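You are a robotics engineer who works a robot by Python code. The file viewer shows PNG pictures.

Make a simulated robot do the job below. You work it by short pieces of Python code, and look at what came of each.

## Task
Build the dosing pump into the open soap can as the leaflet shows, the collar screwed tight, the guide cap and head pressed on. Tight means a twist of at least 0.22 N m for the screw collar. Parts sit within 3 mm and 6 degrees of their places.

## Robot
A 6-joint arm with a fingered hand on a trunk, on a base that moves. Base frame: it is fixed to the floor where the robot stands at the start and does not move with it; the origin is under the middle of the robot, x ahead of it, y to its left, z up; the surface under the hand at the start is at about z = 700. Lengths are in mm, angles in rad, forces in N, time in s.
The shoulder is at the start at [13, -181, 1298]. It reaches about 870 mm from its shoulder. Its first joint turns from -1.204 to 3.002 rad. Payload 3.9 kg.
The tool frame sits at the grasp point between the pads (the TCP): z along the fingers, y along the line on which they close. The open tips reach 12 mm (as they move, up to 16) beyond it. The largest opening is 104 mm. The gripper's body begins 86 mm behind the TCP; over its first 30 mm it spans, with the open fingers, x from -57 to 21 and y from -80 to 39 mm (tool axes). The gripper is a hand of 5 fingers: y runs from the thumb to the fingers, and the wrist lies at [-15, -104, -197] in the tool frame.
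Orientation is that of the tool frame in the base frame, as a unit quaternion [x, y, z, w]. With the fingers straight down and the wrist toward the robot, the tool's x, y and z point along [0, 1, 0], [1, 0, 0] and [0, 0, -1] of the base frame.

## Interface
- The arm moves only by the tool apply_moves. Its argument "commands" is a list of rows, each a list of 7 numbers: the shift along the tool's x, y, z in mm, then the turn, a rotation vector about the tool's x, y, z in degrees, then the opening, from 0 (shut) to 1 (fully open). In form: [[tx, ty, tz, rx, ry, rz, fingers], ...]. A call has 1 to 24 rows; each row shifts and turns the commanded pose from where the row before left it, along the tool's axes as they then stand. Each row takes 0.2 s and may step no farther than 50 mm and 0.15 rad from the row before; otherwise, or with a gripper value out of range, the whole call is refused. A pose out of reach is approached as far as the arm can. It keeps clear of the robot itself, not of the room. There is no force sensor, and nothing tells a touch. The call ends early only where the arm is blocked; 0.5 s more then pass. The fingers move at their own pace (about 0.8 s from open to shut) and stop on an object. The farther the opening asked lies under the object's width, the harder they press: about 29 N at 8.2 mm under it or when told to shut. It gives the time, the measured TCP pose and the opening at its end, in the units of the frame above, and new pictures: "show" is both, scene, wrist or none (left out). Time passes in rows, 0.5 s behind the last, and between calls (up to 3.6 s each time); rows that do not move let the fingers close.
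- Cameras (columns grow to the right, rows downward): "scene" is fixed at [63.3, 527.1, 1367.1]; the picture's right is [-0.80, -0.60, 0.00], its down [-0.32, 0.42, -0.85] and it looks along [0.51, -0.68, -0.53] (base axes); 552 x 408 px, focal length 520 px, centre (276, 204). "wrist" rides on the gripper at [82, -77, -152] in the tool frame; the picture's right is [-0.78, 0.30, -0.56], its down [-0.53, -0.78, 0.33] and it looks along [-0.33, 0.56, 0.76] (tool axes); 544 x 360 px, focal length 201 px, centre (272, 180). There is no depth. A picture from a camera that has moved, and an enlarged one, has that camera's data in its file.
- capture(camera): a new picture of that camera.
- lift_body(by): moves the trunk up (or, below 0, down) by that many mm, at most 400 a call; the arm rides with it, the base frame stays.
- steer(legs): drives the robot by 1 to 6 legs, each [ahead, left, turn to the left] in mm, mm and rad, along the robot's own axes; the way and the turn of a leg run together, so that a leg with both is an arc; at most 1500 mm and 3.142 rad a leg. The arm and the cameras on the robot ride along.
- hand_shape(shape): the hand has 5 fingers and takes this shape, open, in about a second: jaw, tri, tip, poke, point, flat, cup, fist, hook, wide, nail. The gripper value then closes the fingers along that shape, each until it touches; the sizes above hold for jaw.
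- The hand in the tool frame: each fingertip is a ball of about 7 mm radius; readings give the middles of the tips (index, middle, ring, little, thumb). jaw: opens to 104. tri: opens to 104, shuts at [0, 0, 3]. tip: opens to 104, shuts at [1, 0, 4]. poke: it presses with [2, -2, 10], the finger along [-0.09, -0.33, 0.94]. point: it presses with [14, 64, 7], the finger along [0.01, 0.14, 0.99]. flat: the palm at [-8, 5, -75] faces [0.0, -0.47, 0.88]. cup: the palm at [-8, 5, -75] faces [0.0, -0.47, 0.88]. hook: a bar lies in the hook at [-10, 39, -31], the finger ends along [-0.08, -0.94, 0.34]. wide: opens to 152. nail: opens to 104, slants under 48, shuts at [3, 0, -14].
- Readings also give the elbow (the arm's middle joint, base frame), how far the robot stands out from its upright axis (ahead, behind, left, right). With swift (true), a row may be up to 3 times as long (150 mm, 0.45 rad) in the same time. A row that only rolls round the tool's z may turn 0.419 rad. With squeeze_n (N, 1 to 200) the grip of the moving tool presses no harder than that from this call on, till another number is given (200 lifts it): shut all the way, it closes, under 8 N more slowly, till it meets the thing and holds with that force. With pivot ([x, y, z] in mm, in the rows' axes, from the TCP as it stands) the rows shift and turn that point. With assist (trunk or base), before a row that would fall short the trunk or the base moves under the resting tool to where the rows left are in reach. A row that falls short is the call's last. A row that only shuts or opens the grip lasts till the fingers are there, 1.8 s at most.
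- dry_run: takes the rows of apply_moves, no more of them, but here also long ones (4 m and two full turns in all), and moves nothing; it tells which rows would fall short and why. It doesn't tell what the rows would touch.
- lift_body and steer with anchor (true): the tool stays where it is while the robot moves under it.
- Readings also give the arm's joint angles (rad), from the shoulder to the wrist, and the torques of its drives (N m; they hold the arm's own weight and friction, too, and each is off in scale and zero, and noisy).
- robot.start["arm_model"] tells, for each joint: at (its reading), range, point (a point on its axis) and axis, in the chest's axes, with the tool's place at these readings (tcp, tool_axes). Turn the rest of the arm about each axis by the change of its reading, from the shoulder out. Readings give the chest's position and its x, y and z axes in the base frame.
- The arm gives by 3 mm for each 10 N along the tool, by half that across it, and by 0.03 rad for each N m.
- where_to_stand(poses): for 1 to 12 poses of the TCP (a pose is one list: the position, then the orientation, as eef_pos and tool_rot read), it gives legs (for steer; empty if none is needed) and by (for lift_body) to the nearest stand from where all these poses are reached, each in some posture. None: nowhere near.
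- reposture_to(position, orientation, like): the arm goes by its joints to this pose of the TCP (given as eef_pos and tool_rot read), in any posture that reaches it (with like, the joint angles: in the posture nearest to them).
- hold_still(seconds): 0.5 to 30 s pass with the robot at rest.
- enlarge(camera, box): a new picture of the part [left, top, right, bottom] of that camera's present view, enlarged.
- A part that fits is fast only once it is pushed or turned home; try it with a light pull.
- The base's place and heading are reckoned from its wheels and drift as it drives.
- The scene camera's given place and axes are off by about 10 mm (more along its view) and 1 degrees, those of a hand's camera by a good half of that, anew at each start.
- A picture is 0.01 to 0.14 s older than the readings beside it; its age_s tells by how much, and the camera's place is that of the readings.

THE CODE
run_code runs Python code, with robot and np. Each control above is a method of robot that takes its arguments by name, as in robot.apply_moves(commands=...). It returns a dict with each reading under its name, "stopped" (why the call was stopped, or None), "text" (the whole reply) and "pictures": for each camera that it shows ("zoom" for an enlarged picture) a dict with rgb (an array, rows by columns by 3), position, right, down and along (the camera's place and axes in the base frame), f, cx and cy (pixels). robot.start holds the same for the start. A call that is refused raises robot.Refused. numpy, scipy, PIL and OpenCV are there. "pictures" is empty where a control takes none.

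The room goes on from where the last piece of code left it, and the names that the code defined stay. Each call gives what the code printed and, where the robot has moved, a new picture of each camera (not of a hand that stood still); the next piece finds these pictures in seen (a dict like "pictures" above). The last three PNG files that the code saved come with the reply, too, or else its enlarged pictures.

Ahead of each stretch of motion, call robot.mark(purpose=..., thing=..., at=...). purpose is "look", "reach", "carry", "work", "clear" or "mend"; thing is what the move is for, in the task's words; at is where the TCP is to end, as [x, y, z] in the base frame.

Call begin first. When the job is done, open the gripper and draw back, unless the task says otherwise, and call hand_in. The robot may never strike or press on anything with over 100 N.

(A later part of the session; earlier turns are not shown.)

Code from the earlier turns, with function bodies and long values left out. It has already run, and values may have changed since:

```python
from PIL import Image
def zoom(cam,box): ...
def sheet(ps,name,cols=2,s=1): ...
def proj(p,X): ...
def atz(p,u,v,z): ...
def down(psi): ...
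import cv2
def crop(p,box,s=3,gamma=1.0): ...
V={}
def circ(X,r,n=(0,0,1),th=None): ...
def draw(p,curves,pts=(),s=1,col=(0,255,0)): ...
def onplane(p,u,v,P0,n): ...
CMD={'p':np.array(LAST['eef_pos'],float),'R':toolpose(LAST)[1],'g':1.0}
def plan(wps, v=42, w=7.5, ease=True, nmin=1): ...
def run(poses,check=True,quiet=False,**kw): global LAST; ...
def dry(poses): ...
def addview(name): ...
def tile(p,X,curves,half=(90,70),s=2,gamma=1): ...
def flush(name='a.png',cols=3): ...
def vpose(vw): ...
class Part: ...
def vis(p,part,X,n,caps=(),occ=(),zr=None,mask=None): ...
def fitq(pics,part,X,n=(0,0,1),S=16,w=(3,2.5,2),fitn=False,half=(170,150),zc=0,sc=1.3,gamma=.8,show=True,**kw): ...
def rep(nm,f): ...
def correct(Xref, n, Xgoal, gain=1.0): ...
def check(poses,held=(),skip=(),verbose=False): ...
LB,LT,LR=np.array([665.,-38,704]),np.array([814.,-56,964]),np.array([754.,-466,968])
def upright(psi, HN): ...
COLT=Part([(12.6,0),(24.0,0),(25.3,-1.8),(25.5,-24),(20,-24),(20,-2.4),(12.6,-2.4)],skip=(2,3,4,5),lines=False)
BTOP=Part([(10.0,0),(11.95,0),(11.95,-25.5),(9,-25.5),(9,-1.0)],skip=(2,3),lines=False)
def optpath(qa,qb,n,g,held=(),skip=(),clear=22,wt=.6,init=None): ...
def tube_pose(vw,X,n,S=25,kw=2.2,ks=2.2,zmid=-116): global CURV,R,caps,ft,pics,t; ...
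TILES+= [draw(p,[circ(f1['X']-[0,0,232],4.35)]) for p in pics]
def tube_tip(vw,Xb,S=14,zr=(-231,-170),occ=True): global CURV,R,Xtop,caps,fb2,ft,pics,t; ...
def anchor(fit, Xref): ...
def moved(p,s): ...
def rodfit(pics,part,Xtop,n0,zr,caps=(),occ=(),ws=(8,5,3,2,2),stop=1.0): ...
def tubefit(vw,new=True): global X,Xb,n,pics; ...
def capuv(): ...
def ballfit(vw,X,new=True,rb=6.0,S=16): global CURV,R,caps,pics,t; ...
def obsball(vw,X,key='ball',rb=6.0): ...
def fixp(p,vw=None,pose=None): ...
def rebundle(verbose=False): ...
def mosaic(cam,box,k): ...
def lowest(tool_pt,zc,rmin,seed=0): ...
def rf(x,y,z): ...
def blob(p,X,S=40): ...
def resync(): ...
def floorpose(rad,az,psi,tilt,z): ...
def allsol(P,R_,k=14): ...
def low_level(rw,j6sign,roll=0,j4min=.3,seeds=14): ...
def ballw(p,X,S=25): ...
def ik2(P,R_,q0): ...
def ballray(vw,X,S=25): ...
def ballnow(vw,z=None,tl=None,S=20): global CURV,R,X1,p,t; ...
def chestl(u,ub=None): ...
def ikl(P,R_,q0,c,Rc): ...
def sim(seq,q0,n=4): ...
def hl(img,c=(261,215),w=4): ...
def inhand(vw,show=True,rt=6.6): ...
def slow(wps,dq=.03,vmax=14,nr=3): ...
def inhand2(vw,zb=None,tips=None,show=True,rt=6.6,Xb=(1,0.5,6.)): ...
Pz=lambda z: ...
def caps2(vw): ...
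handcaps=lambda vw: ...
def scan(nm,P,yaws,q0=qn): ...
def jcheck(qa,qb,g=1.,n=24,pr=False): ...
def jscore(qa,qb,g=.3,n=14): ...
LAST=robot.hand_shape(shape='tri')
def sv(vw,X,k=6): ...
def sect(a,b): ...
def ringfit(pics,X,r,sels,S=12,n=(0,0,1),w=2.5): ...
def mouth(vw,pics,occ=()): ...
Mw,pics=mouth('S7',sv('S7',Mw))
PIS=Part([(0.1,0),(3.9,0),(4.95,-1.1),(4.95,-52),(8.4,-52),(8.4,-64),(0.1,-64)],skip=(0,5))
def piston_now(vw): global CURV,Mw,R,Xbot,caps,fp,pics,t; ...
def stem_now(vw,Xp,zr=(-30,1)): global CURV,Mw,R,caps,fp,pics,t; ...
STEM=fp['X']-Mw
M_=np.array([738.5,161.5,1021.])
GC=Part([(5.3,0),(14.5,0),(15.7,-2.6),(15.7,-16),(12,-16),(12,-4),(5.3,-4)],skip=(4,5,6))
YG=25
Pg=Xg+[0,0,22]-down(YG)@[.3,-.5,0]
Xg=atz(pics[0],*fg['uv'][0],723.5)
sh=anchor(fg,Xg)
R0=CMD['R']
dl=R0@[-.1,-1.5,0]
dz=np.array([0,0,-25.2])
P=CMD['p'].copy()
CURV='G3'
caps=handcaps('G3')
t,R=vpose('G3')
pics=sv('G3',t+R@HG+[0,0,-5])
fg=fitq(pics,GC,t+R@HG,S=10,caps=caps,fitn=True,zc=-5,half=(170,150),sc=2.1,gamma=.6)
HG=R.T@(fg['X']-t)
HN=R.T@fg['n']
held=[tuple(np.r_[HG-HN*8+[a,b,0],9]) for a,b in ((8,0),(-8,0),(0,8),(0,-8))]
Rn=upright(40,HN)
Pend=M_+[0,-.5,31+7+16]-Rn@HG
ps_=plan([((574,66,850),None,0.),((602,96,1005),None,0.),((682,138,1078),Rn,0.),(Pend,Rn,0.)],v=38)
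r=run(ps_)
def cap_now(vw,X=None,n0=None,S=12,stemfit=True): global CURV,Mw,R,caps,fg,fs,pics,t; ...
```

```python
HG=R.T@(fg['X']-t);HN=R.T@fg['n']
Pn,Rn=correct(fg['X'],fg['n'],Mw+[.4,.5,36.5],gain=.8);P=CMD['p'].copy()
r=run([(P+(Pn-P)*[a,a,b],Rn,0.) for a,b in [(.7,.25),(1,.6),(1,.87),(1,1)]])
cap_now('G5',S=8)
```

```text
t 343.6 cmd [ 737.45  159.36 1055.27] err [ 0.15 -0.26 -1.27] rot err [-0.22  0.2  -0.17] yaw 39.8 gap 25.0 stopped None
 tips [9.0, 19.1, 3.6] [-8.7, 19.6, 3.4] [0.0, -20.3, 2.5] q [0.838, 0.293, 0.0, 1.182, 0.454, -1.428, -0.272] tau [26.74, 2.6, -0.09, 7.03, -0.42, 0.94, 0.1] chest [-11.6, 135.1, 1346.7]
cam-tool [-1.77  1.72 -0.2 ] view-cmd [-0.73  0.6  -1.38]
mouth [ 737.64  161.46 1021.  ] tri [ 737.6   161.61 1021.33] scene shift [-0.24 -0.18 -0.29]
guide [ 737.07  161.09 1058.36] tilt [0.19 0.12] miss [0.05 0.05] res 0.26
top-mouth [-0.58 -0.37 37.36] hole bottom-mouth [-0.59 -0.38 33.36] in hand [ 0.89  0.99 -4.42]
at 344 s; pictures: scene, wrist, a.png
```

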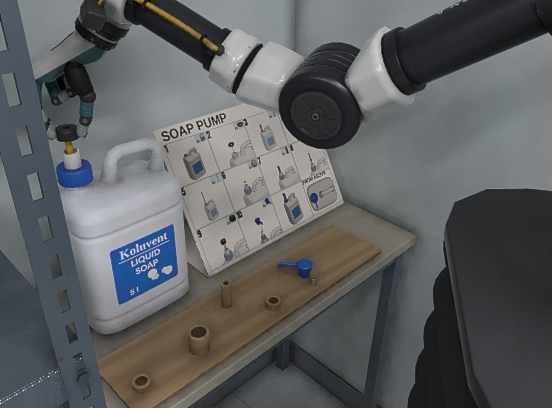

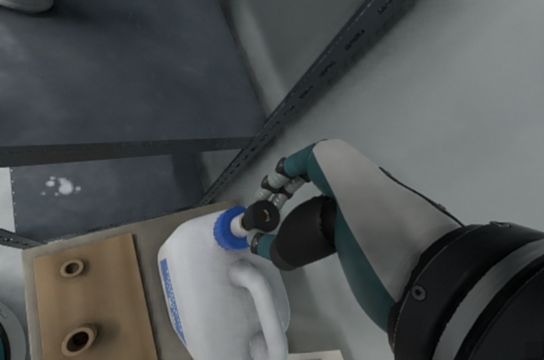

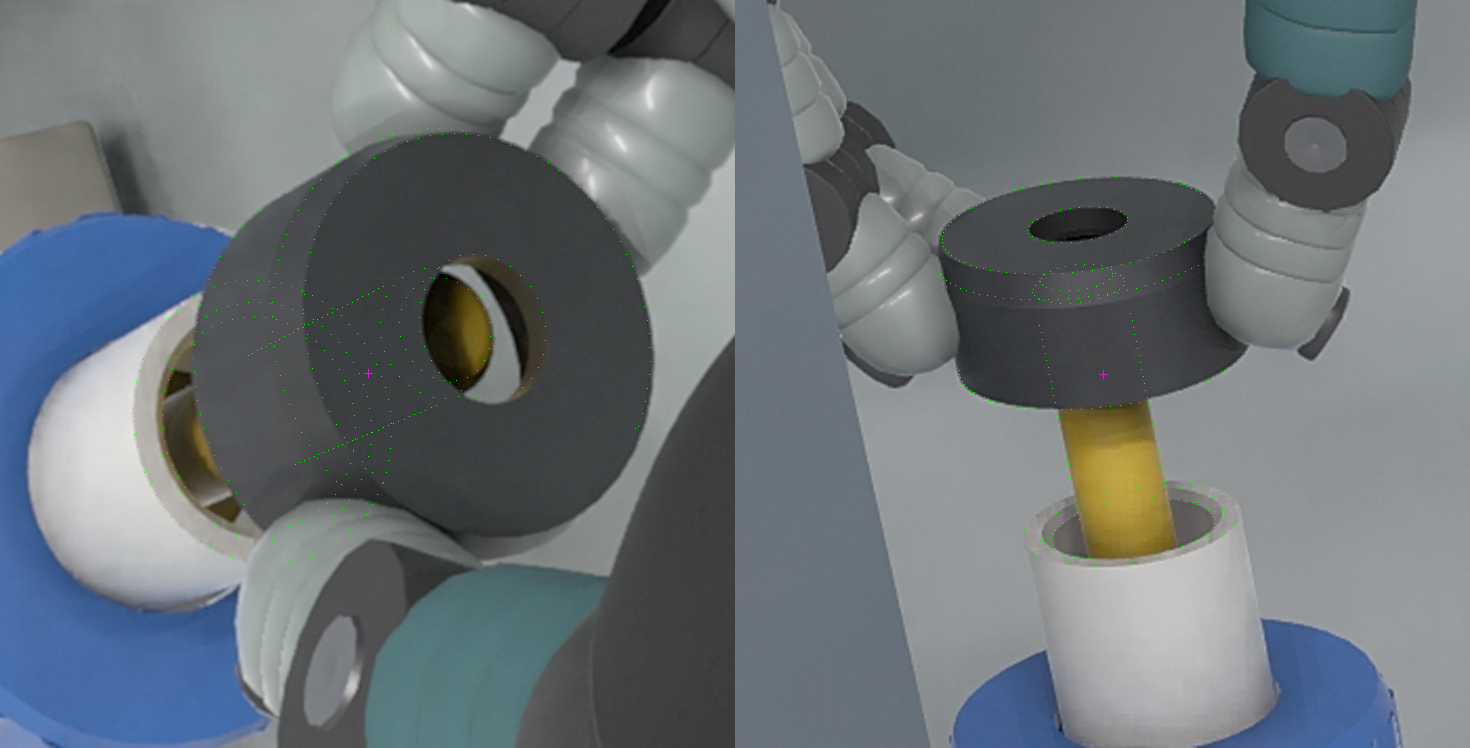

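```python
HG=R.T@(fg['X']-t);HN=R.T@fg['n'];P=CMD['p'].copy();R0=CMD['R']
r=run([(P+[x,y,-z],R0,0.) for x,y,z in [(.7,.6,1),(.7,.6,3.5),(.7,.6,6.5),(.6,.5,11),(.55,.4,16),(.55,.4,19.3)]])
cap_now('G6',S=8)
```

```text
t 345.1 cmd [ 738.    159.76 1035.97] err [-0.5   1.14 -0.37] rot err [-0.22  0.2  -0.17] yaw 39.8 gap 25.1 stopped None
 tips [9.0, 19.1, 3.6] [-8.7, 19.6, 3.4] [-0.3, -20.2, 3.6] q [0.817, 0.286, 0.0, 1.155, 0.452, -1.382, -0.284] tau [26.35, 2.95, -0.3, 6.89, -0.33, 1.09, 0.02] chest [-11.7, 135.1, 1346.7]
cam-tool [-0.74  0.45 -0.81] view-cmd [-0.87  1.37 -0.78]
mouth [ 740.31  160.91 1021.  ] tri [ 740.49  160.6  1020.19] scene shift [0.53 0.34 0.69]
guide [ 737.79  162.37 1040.07] tilt [ 0.87 -0.  ] miss [0.4 0.4] res 0.46
top-mouth [-2.52  1.46 19.07] hole bottom-mouth [-2.58  1.46 15.07] in hand [ 0.8   1.3  -4.85]
at 345 s; pictures: scene, wrist, a.png
```

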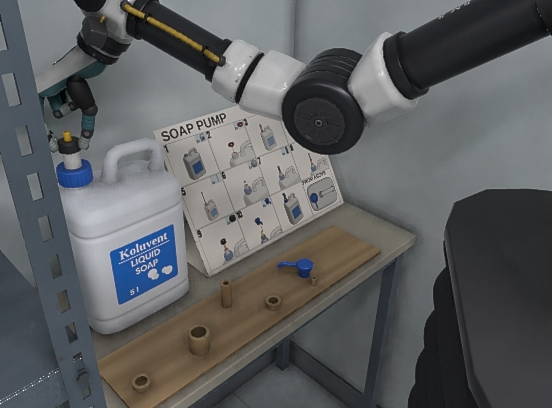

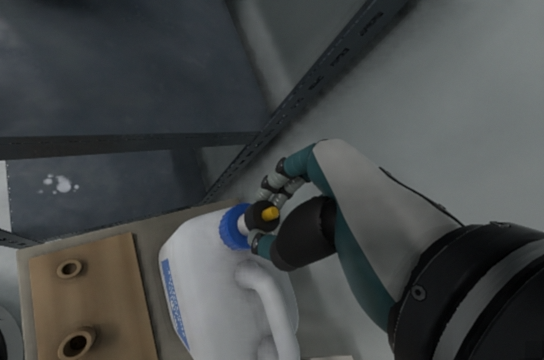

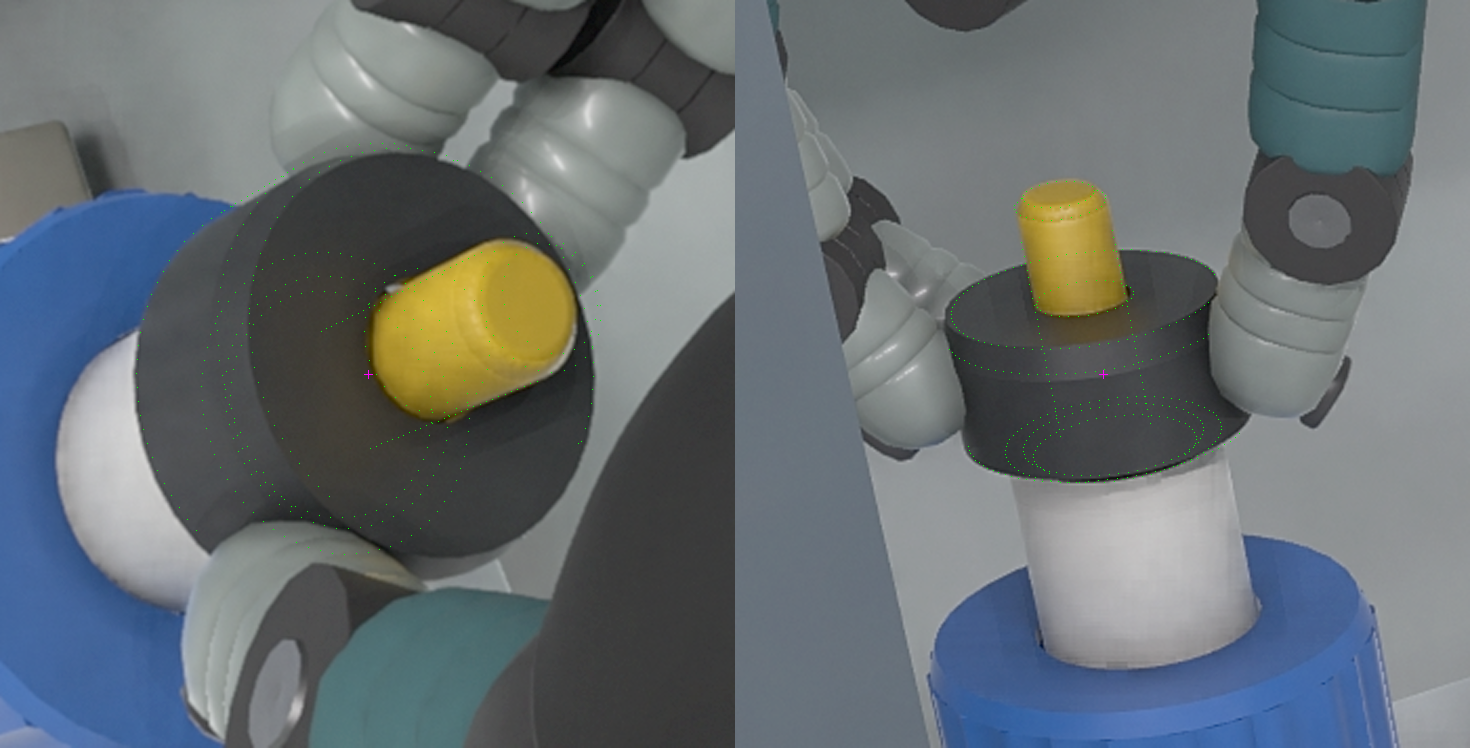

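```python
UP=np.array([0,0,1.])
BLOW=Part([(10.0,0),(11.95,0),(11.95,-24.2),(9,-24.2),(9,-1.0)],skip=(0,1,3,4))
GCO=Part([(5.3,0),(14.5,0),(15.7,-3.0),(15.7,-16),(12,-16),(12,-4),(5.3,-4)],skip=(0,4,5,6))
MS=np.array([738.5,161.5,1021.])-np.array([0,5.,-.6])   # mouth in the scene camera's own frame
def cap_now2(vw,X=None,n0=None,S=8,stemz=31):
    global t,R,CURV,caps,pics,Mw,fg,fs
    if vw not in V or vw!=CURV: addview(vw)
    CURV=vw;caps=handcaps(vw);t,R=vpose(vw);X=t+R@HG if X is None else X;n0=R@HN if n0 is None else n0
    pics=sv(vw,M_+[0,0,2])
    fc_=fitq(pics,COLT,M_+[0,0,-24],S=12,caps=caps,occ=[(GC,X,n0),(BTOP,M_,UP)],show=False)
    Cw=atz(pics[0],*fc_['uv'][0],997.);sh=anchor(fc_,Cw);pics=[moved(p,s) for p,s in zip(pics,sh)];print('collar',Cw,'tri',fc_['X'],fc_['res'])
    fb=fitq(pics,BLOW,Cw+[0,0,24],S=0,caps=caps,occ=[(GC,X,n0)],show=False);Mw=np.r_[atz(pics[0],*fb['uv'][0],1021.)[:2],1021.];print('body-collar',fb['X']-Cw,Mw-Cw,fb['res'])
    sm=[(Cw+[0,0,24],Cw+[0,0,24+stemz-3],5.3)]
    fg=fitq(pics,GCO,X,n0,S=S,caps=caps+sm,fitn=True,show=False);rep('guide',fg)
    fs=fitq(pics,PIS,Cw+[0,0,24+stemz],S=10,caps=caps,zr=(-9,1),show=False)
    print('cap top - collar axis',fg['X']-Cw-[0,0,24],'stem top',fs['X']-Cw-[0,0,24],'in hand',R.T@(fg['X']-t))
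    for p in pics: tile(p,M_+[0,0,2],[vis(p,GCO,fg['X'],fg['n'],caps=caps)[1],vis(p,BLOW,fb['X'],UP,occ=[(GC,fg['X'],fg['n'])])[1],vis(p,COLT,Cw,UP,occ=[(GC,fg['X'],fg['n']),(BTOP,Mw,UP)])[1],vis(p,PIS,fs['X'],UP,zr=(-9,1))[1]],(185,178),2.0,.7)
    flush(cols=2);return Cw
Cw=cap_now2('G6')
```

```text
collar [739.09 160.94 997.  ] tri [739.16 160.98 996.92] 0.24
body-collar [-0.88  0.39 24.19] [-0.76  0.39 24.  ] 0.24
guide [ 737.84  162.05 1039.32] tilt [0.68 0.03] miss [0. 0.] res 0.37
cap top - collar axis [-1.25  1.11 18.32] stem top [-0.26  0.68 31.01] in hand [ 0.48  1.13 -4.1 ]
at 345 s; pictures: a.png
```

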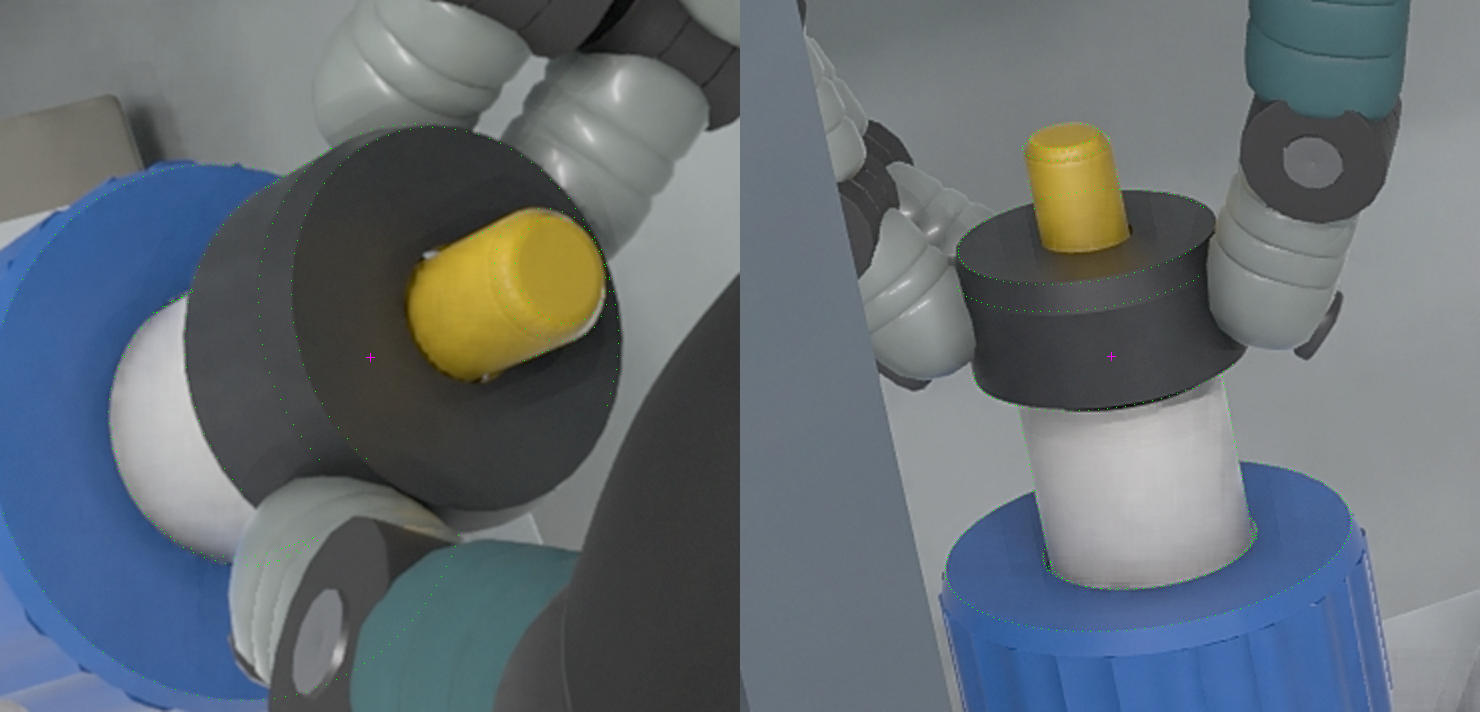

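```python
HG=R.T@(fg['X']-t);HN=R.T@fg['n'];P=CMD['p'].copy();R0=CMD['R'];G6P=P.copy();G6top=fg['X'][2]-1021
robot.mark(purpose='work',thing='guide cap: press it onto the body',at=[float(P[0]),float(P[1]),1018.])
r=run([(P+[x,y,-z],R0,0.) for x,y,z in [(.5,-.6,1),(.5,-.6,3.5),(.5,-.6,6.5),(.5,-.6,9.5),(.5,-.6,12)]],squeeze_n=20)
Cw=cap_now2('G7',X=M_+[0,0,8],n0=UP,S=16);print('expected top if free',G6top-12)
```

```text
t 346.6 cmd [ 738.5   159.16 1023.97] err [-0.2   0.74 -0.97] rot err [-0.11  0.16 -0.22] yaw 39.8 gap 23.5 stopped None
 tips [9.2, 18.7, 3.4] [-9.5, 17.7, 3.2] [0.3, -19.2, 3.1] q [0.81, 0.286, 0.0, 1.129, 0.456, -1.351, -0.298] tau [25.9, 3.2, -0.19, 6.41, -0.67, 1.16, -0.06] chest [-11.9, 135.4, 1346.7]
cam-tool [0.03 0.82 0.13] view-cmd [-0.18  1.15 -0.91]
collar [739.03 161.11 997.  ] tri [739.05 161.1  996.95] 0.25
body-collar [-0.79  0.37 24.1 ] [-0.75  0.34 24.  ] 0.19
guide [ 738.61  161.06 1027.55] tilt [ 0.9  -1.28] miss [0.05 0.05] res 0.28
cap top - collar axis [-0.43 -0.05  6.55] stem top [-0.35  0.1  31.1 ] in hand [ 0.63  0.7  -4.46]
expected top if free 6.315096168575337
at 347 s; pictures: scene, wrist, a.png
```

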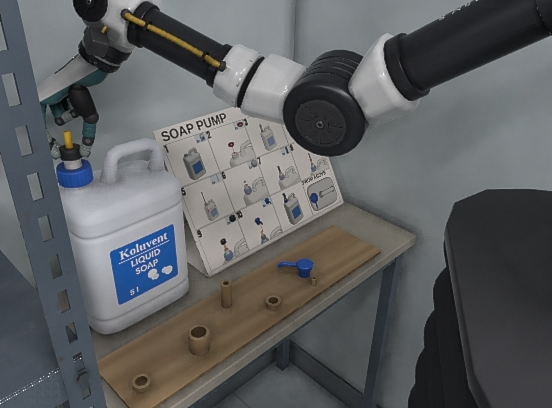

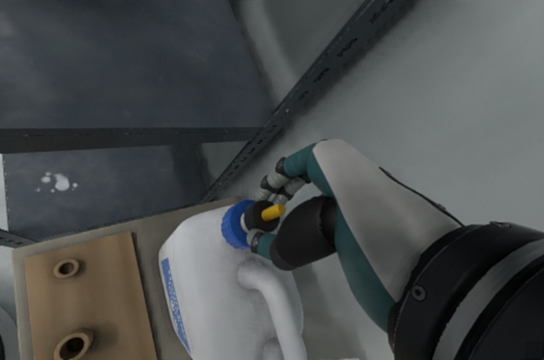

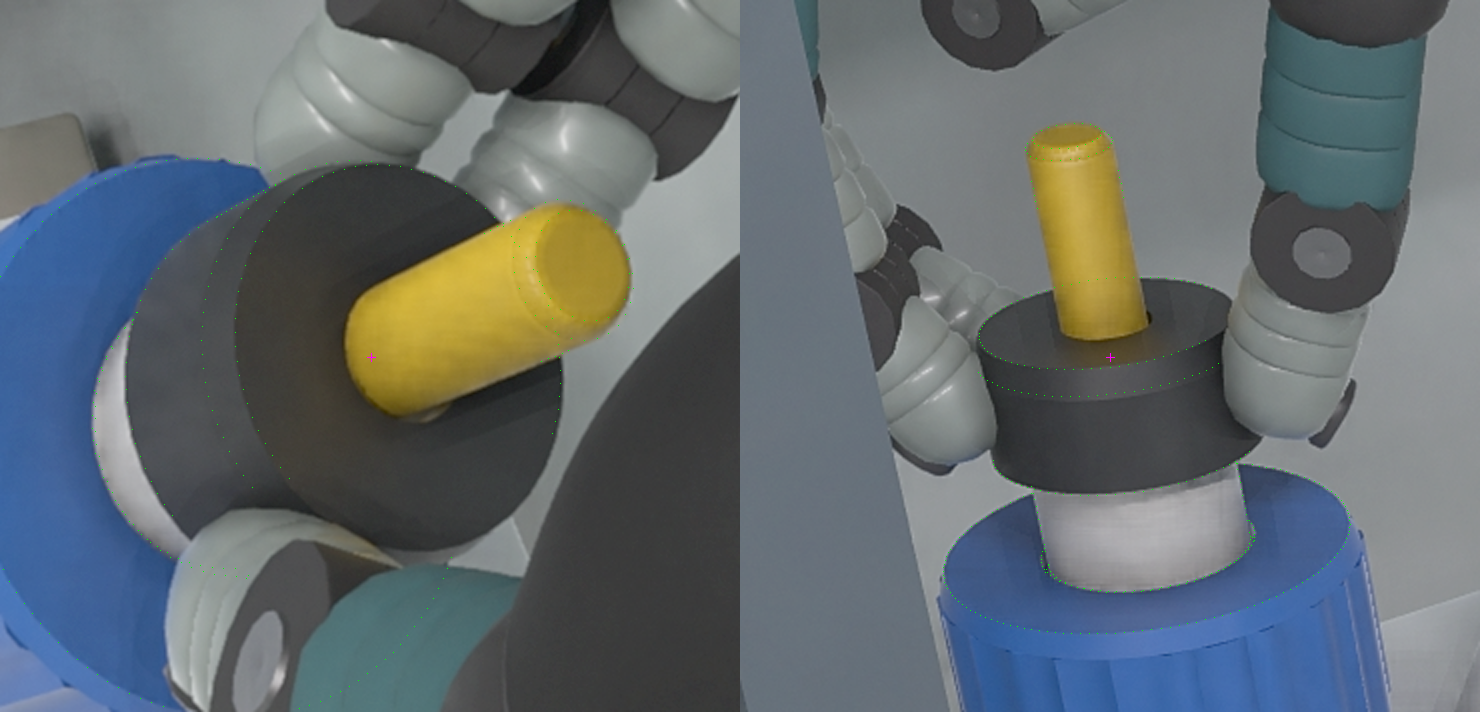

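```python
HG=R.T@(fg['X']-t);HN=R.T@fg['n'];P=CMD['p'].copy();R0=CMD['R'];G7P=P.copy()
r=run([(P+[-.2,.2,-z],R0,0.) for z in (.5,2,3.7,5.4,7)],squeeze_n=200)
Cw=cap_now2('G8',X=M_+[0,0,4],n0=UP,S=12)
```

```text
t 347.9 cmd [ 738.3   159.36 1016.97] err [-0.3   0.14  4.43] rot err [ 0.05 -0.3  -0.23] yaw 39.8 gap 21.1 stopped None
 tips [9.8, 17.2, 4.1] [-8.8, 17.7, 3.1] [0.0, -18.9, 3.4] q [0.806, 0.286, 0.0, 1.124, 0.457, -1.335, -0.302] tau [21.04, 2.8, -0.07, 3.89, -0.58, 0.56, -0.14] chest [-14.0, 135.6, 1346.7]
cam-tool [0.68 0.8  0.8 ] view-cmd [0.04 0.54 4.82]
collar [739.17 161.15 997.  ] tri [739.16 161.1  996.92] 0.25
body-collar [ 0.24 -0.32 23.49] [-0.26 -0.46 24.  ] 0.07
guide [ 738.56  161.29 1026.19] tilt [0.35 0.06] miss [0.03 0.03] res 0.25
cap top - collar axis [-0.61  0.14  5.19] stem top [-0.17  0.16 31.07] in hand [ 1.15  1.1  -4.33]
at 348 s; pictures: scene, wrist, a.png
```

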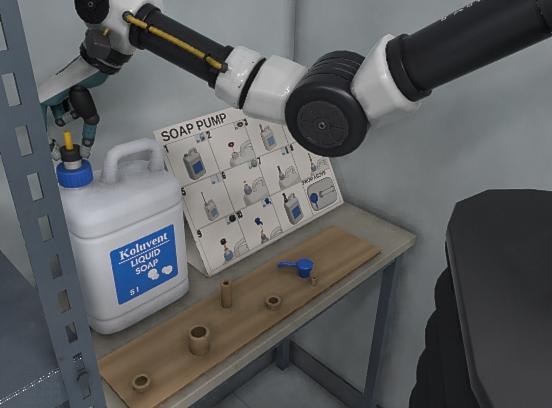

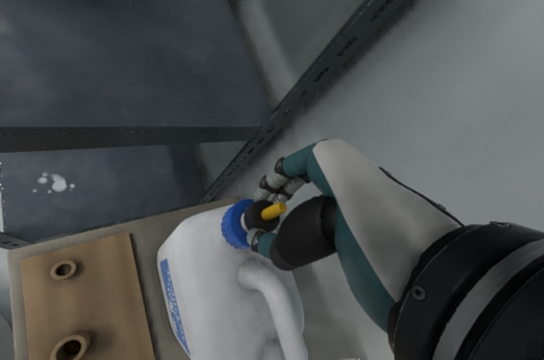

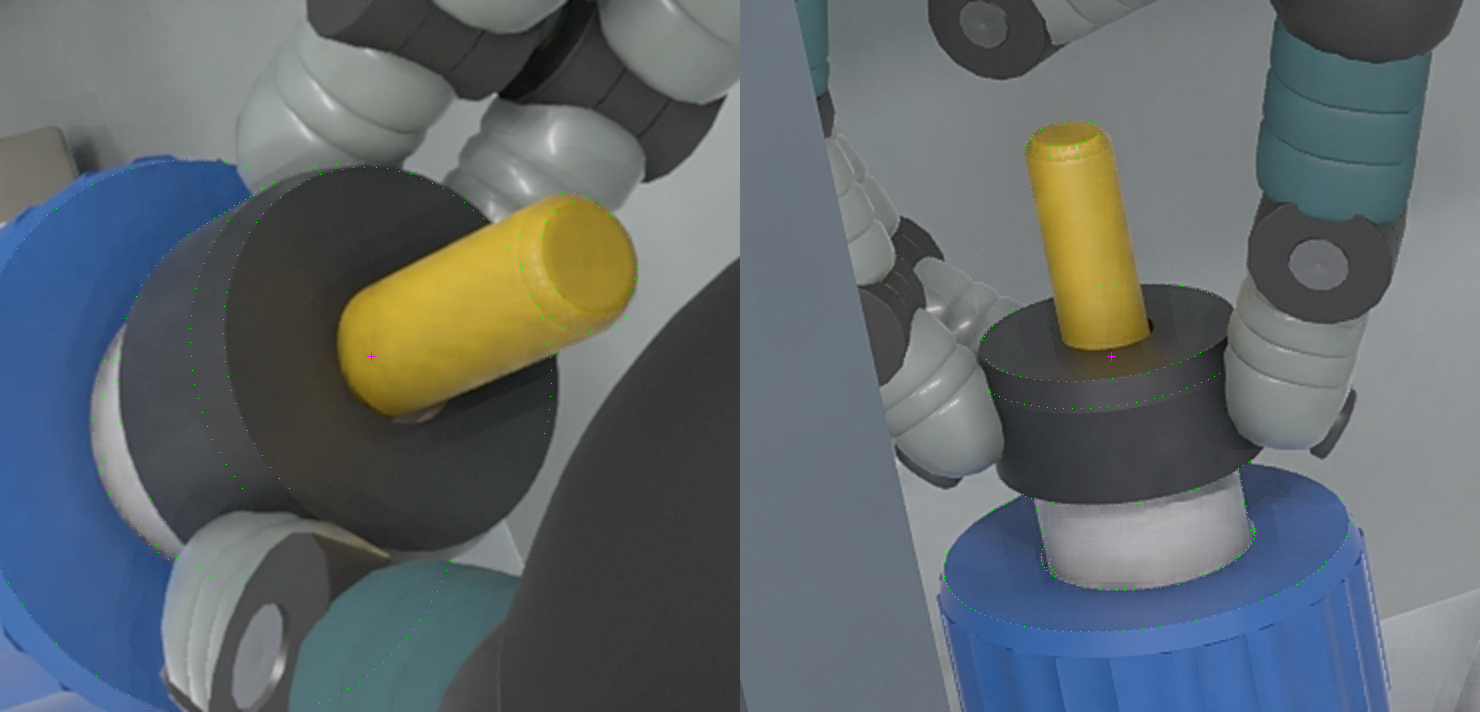

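```python
P=CMD['p'].copy();R0=CMD['R']
r=run([(P+[0,0,-z],R0,0.) for z in (2,4,6,8)])
Cw=cap_now2('G9',X=M_+[0,0,4],n0=UP,S=12)
```

```text
t 348.9 cmd [ 738.3   159.36 1008.97] err [ 0.1   0.64 11.53] rot err [ 0.32 -0.55 -0.24] yaw 39.8 gap 21.1 stopped None
 tips [10.2, 16.5, 4.0] [-8.8, 17.7, 3.1] [0.0, -18.9, 3.4] q [0.805, 0.286, 0.0, 1.115, 0.459, -1.319, -0.307] tau [12.54, 2.54, 0.0, 1.24, -0.48, -0.21, -0.24] chest [-15.8, 134.8, 1347.5]
cam-tool [-0.27  0.3  -1.15] view-cmd [-0.03  0.79 10.95]
collar [738.89 160.64 997.  ] tri [739.15 160.8  996.84] 0.23
body-collar [ 0.17 -0.33 23.51] [-0.35 -0.5  24.  ] 0.23
guide [ 737.94  161.32 1025.23] tilt [-0.98  0.39] miss [0.05 0.05] res 0.28
cap top - collar axis [-0.95  0.68  4.23] stem top [-0.05  0.21 31.01] in hand [ 1.37  0.57 -5.23]
at 349 s; pictures: scene, wrist, a.png
```

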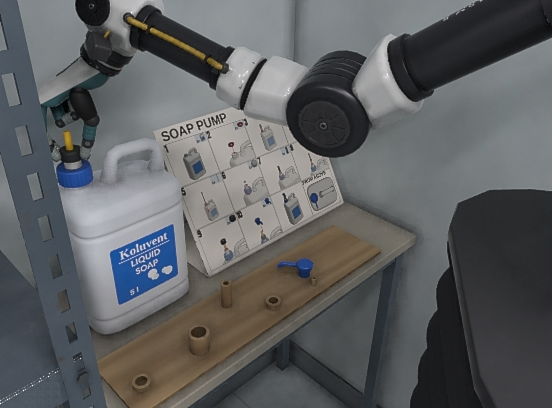

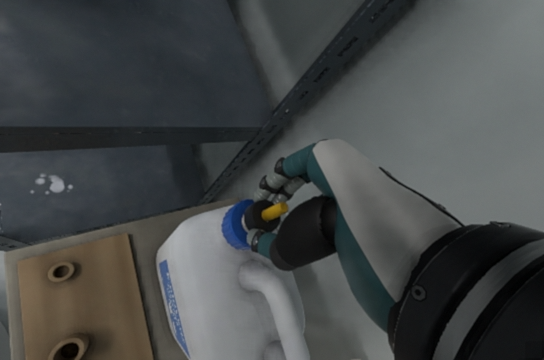

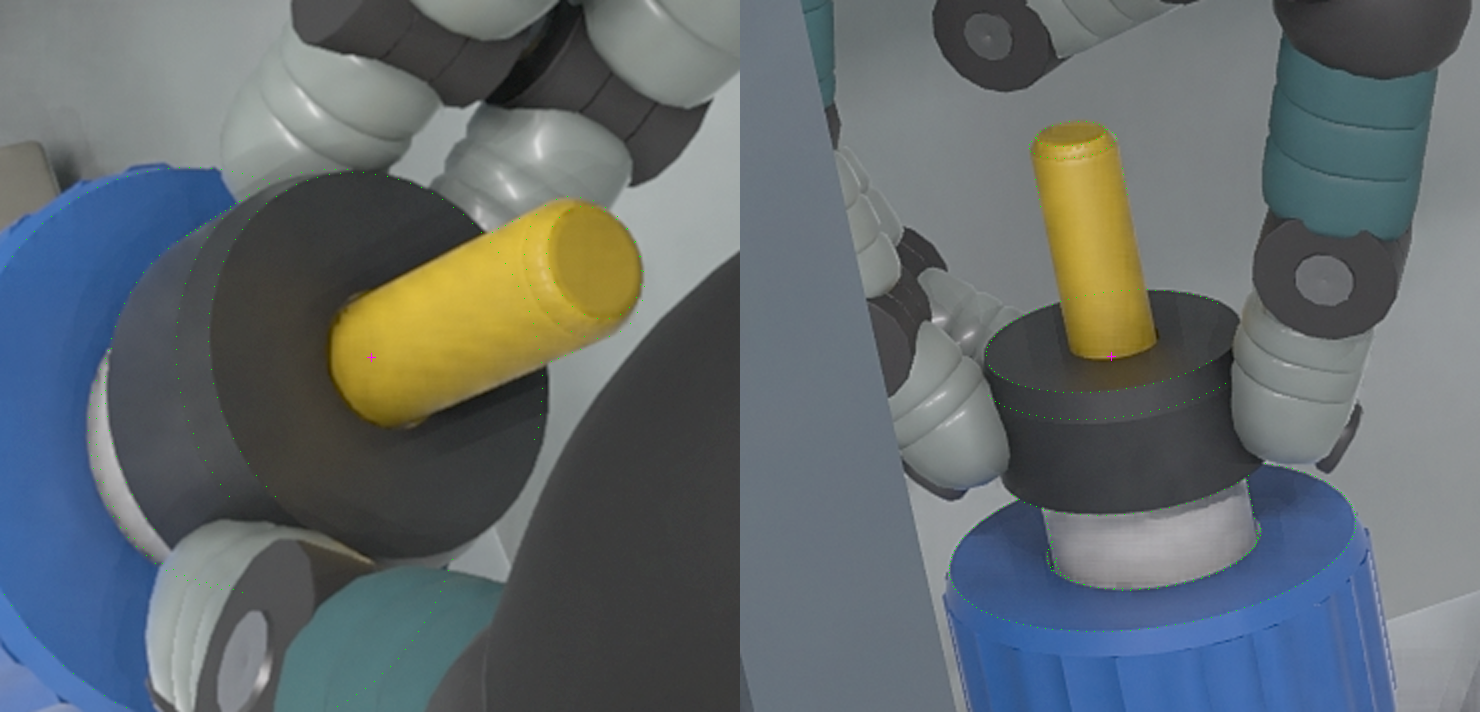

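```python
P=CMD['p'].copy();R0=CMD['R']
r=run([(P+[0,0,-z],R0,0.) for z in (2,4,6)])
Cw=cap_now2('G10',X=M_+[0,0,4],n0=UP,S=12)
```

```text
t 349.6 cmd [ 738.3   159.36 1002.97] err [ 0.    1.44 17.33] rot err [ 0.38 -0.96 -0.25] yaw 39.8 gap 21.4 stopped None
 tips [9.1, 17.6, 3.3] [-8.8, 17.7, 3.1] [0.0, -18.9, 3.4] q [0.801, 0.286, 0.0, 1.117, 0.463, -1.311, -0.309] tau [6.4, 2.64, -0.06, -1.62, -0.62, -1.29, -0.31] chest [-17.6, 136.4, 1348.4]
cam-tool [ 0.5   0.39 -2.09] view-cmd [ 0.25  1.63 16.28]
collar [739.51 161.4  997.  ] tri [739.28 161.21 997.06] 0.24
body-collar [-0.46  0.18 23.91] [-0.62  0.09 24.  ] 0.27
guide [ 738.56  162.09 1025.25] tilt [-1.09  0.4 ] miss [0.06 0.06] res 0.28
cap top - collar axis [-0.96  0.7   4.25] stem top [-0.2   0.26 31.07] in hand [ 1.12  0.84 -5.93]
at 350 s; pictures: scene, wrist, a.png
```

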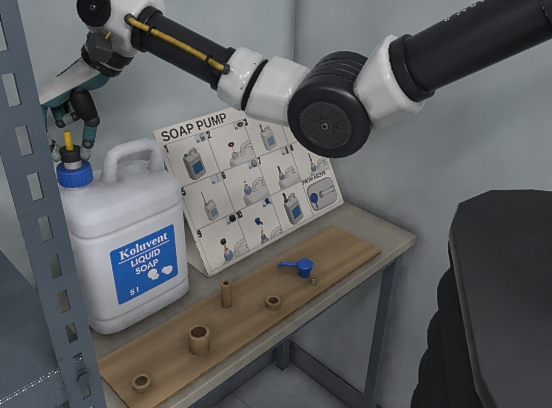

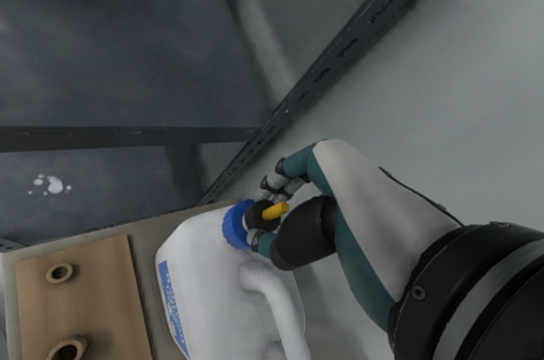

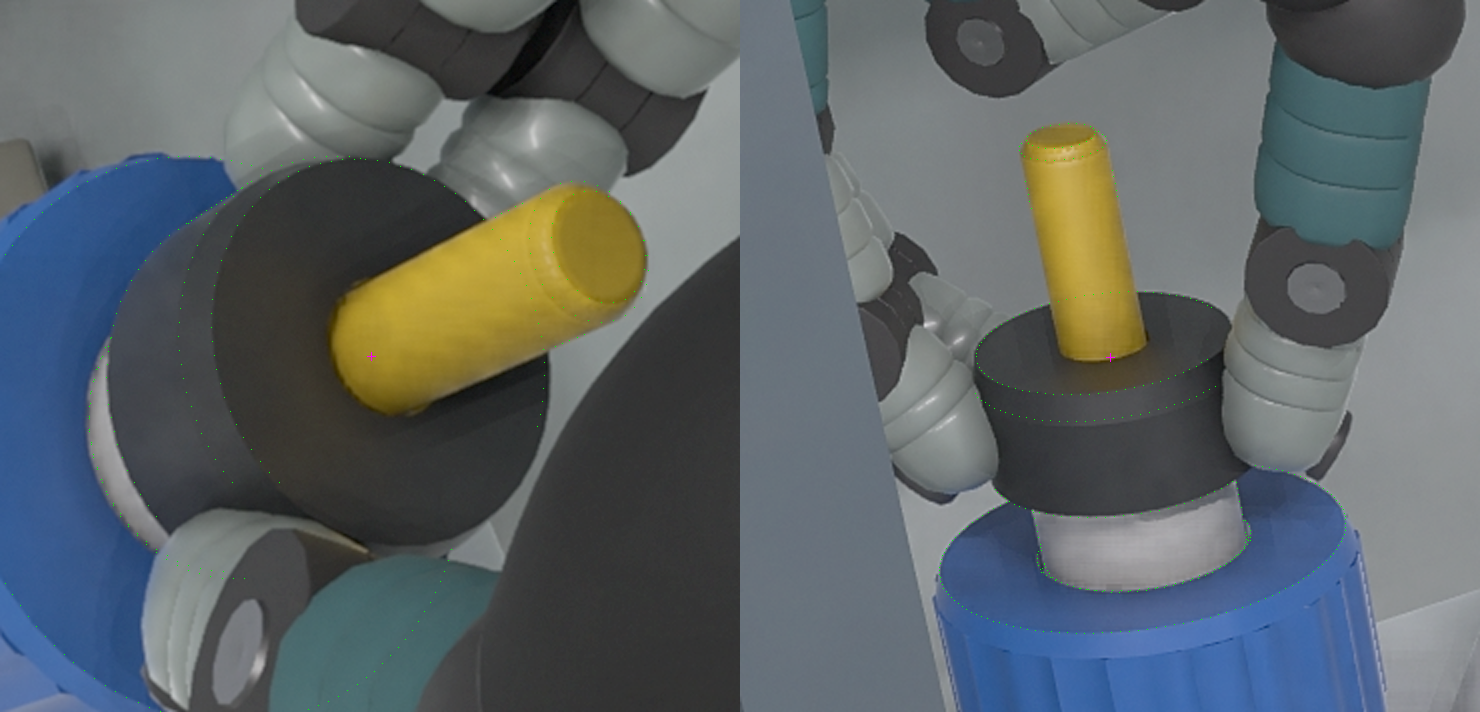

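```python
P=CMD['p'].copy();R0=CMD['R']
robot.mark(purpose='work',thing='guide cap: check it with a light pull',at=[float(P[0]),float(P[1]),1025.])
r=run([(np.r_[P[:2],z],R0,0.) for z in (1009,1016,1021,1023.5,1025.3)])
Cw=cap_now2('G11',X=M_+[0,0,5],n0=UP,S=16)
```

```text
t 350.8 cmd [ 738.3   159.36 1025.3 ] err [-0.2   1.04 -4.5 ] rot err [-0.12  0.41 -0.06] yaw 40.0 gap 19.9 stopped None
 tips [9.1, 17.6, 3.3] [-9.2, 18.7, 4.1] [0.0, -18.9, 3.4] q [0.805, 0.286, 0.0, 1.131, 0.459, -1.351, -0.298] tau [31.53, 4.86, -0.37, 9.7, -0.79, 1.78, 0.0] chest [-11.5, 136.0, 1346.9]
cam-tool [-0.43 -1.02 -0.45] view-cmd [-0.41  0.53 -4.73]
collar [739.28 160.74 997.  ] tri [739.44 160.78 996.78] 0.25
body-collar [-0.34  0.18 23.89] [-0.45  0.15 24.  ] 0.24
guide [ 738.36  161.37 1025.27] tilt [-1.09  0.47] miss [0.03 0.03] res 0.29
cap top - collar axis [-0.91  0.63  4.27] stem top [-0.12  0.25 31.05] in hand [ 1.09  1.3  -4.64]
at 351 s; pictures: scene, wrist, a.png
```

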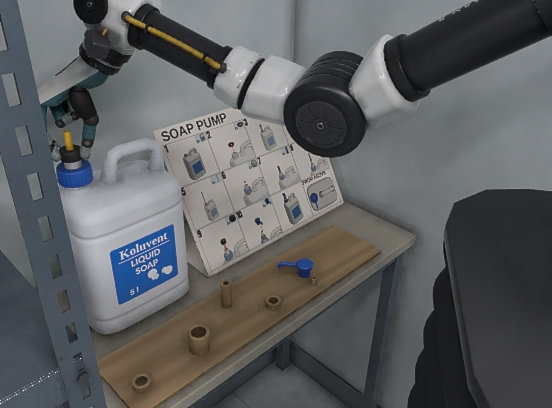

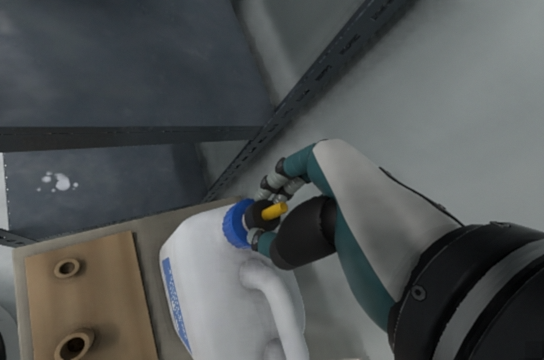

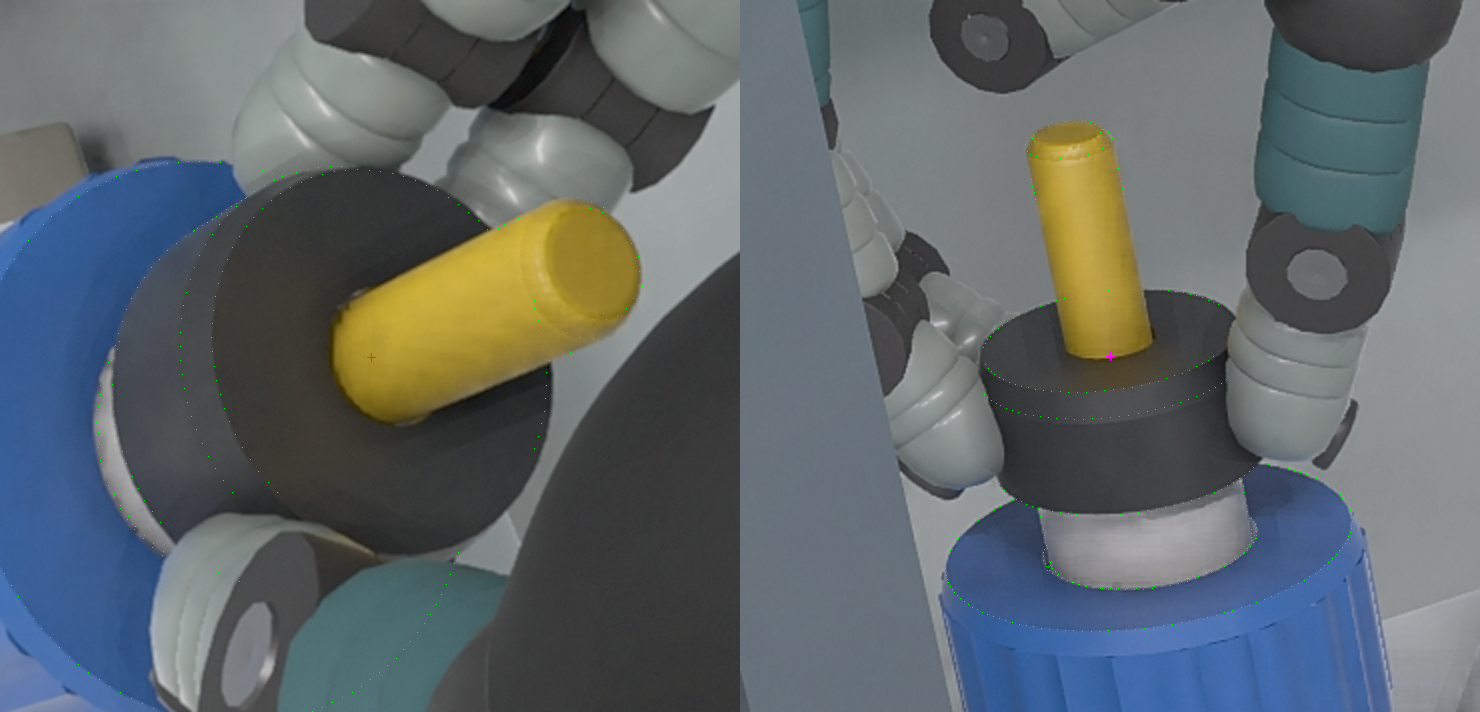

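```python
print(LB,LT,LR)
nL=np.cross(LT-LB,LR-LT);nL/=np.linalg.norm(nL);eu=(LR-LT)/np.linalg.norm(LR-LT);ev=np.cross(nL,eu);ev*=np.sign(-ev[2])
pz=fixp(zoom('scene',[276,163,368,231]));c0_=onplane(pz,276,204,LB,nL)
def rect(p,c,eu,ev,half,s):
    g=np.arange(-half*s,half*s)/s;U,Vv=np.meshgrid(g,g);Pw=c+U[...,None]*eu+Vv[...,None]*ev;uv=proj(p,Pw.reshape(-1,3)).reshape(len(g),len(g),2).astype(np.float32)
    return cv2.remap(p['rgb'].astype(np.uint8),uv[...,0]-.5,uv[...,1]-.5,cv2.INTER_CUBIC)
im=rect(pz,c0_,eu,ev,70,7);im=(255*(im/255.)**.7).astype(np.uint8);Image.fromarray(im).save('a.png');RIM=im
ph=fixp(zoom('scene',[250,235,342,303]));sheet([crop(ph,(100,100,450,330),3,.7)],'b.png',1)
```

```text
[665. -38. 704.] [814. -56. 964.] [ 754. -466.  968.]
at 351 s; pictures: a.png, b.png
```

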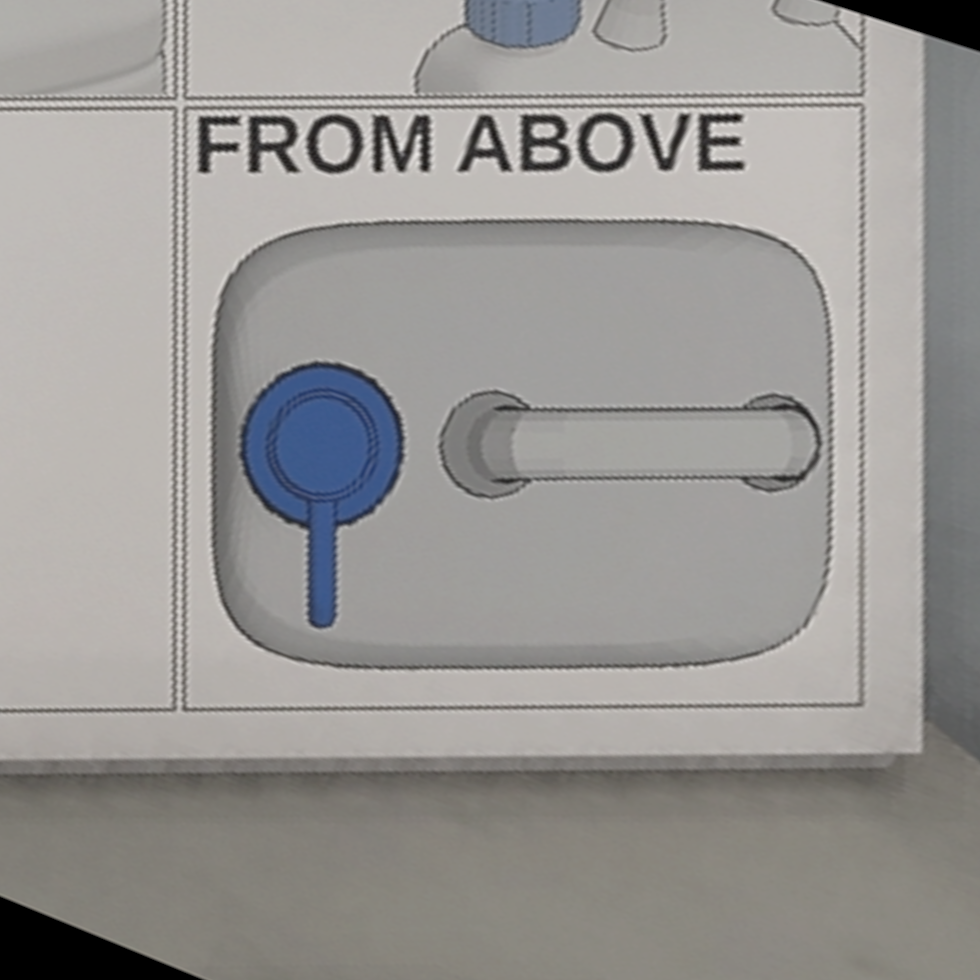

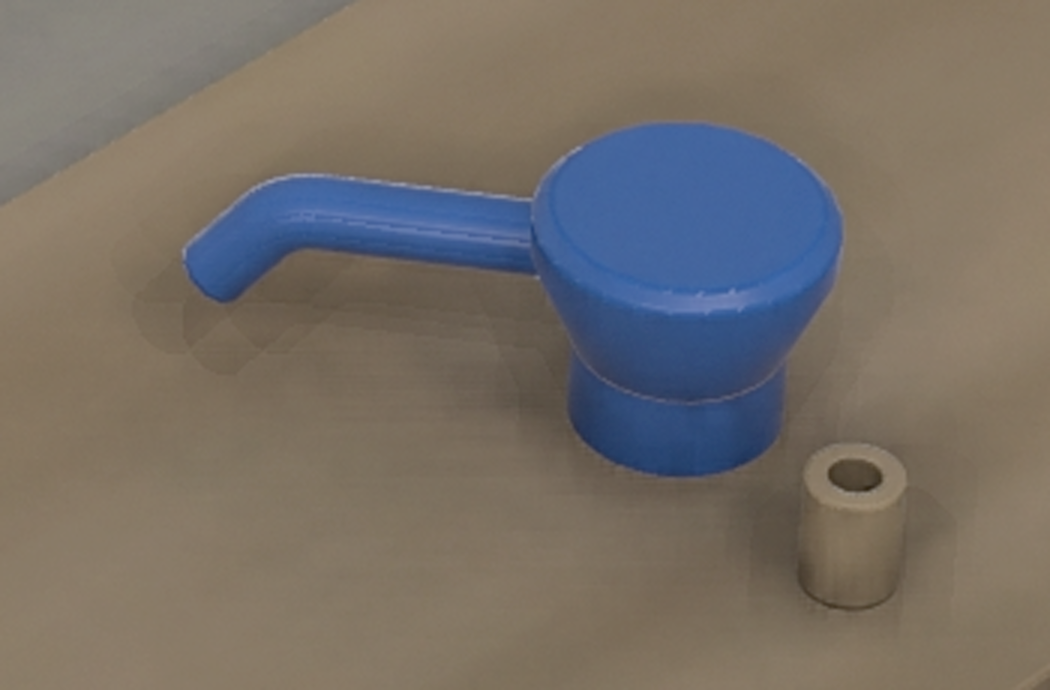

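```python
Xh=np.array([522.3,-159.3,733.8]);c=crop(ph,(100,100,450,330),3,.7)
pS3=fixp(V['S3']['w'],'S3');pL2=fixp(V['L2']['w'],'L2')
for z in (724,727,730):
    a=atz(c,533,236,z);b=atz(c,300,210,z);print(z,a-Xh,b-Xh,np.degrees(np.arctan2(*(b-a)[[1,0]])),np.degrees(np.arctan2(*(b-Xh)[[1,0]])))
TILES.append(draw(crop(pS3,(275,245,345,340),6,.7),[circ(Xh+[0,3,0],15)]+[np.array([Xh+[0,3,-8]+s*np.array([np.cos(a),np.sin(a),0]) for s in range(18,50)]) for a in np.radians([25,35,45])],[]))
flush(cols=1)
Y=range(-90,-45,5);scan('head',Xh+[0,3,-3],Y);scan('head+50',Xh+[0,3,50],Y)
Y=range(50,86,5)
for dz in (20,45,75): scan('neck+%d'%dz,M_+[0,0,dz],Y,[.9,.2,0,1.2,0,-1.6,0])
```

```text
724 [18.27  2.55 -9.8 ] [40.9  15.14 -9.8 ] 29.07560497533308 20.30702034656246
727 [16.03  5.8  -6.8 ] [38.56 18.33 -6.8 ] 29.07560497533318 25.4219741448472
730 [13.8   9.05 -3.8 ] [36.22 21.52 -3.8 ] 29.0756049753327 30.717458775793702
head -90:0.61/86 -85:0.65/91 -80:0.69/95 -75:0.73/99 -70:0.77/102 -65:0.78/105 -60:0.79/106 -55:0.80/106 -50:0.82/105
head+50 -90:0.42/101 -85:0.46/104 -80:0.50/107 -75:0.55/109 -70:0.60/110 -65:0.65/112 -60:0.71/113 -55:0.76/113 -50:0.82/114
neck+20 50:0.60/82 55:0.58/76 60:0.57/69 65:0.55/61 70:0.53/51 75:0.52/40 80:0.52/23 85:X
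neck+45 50:0.55/84 55:0.53/78 60:0.51/71 65:0.49/64 70:0.48/55 75:0.46/45 80:0.46/31 85:0.29/0
neck+75 50:0.48/85 55:0.47/80 60:0.45/73 65:0.44/66 70:0.42/58 75:0.40/48 80:0.40/36 85:0.42/16
at 351 s; pictures: a.png
```

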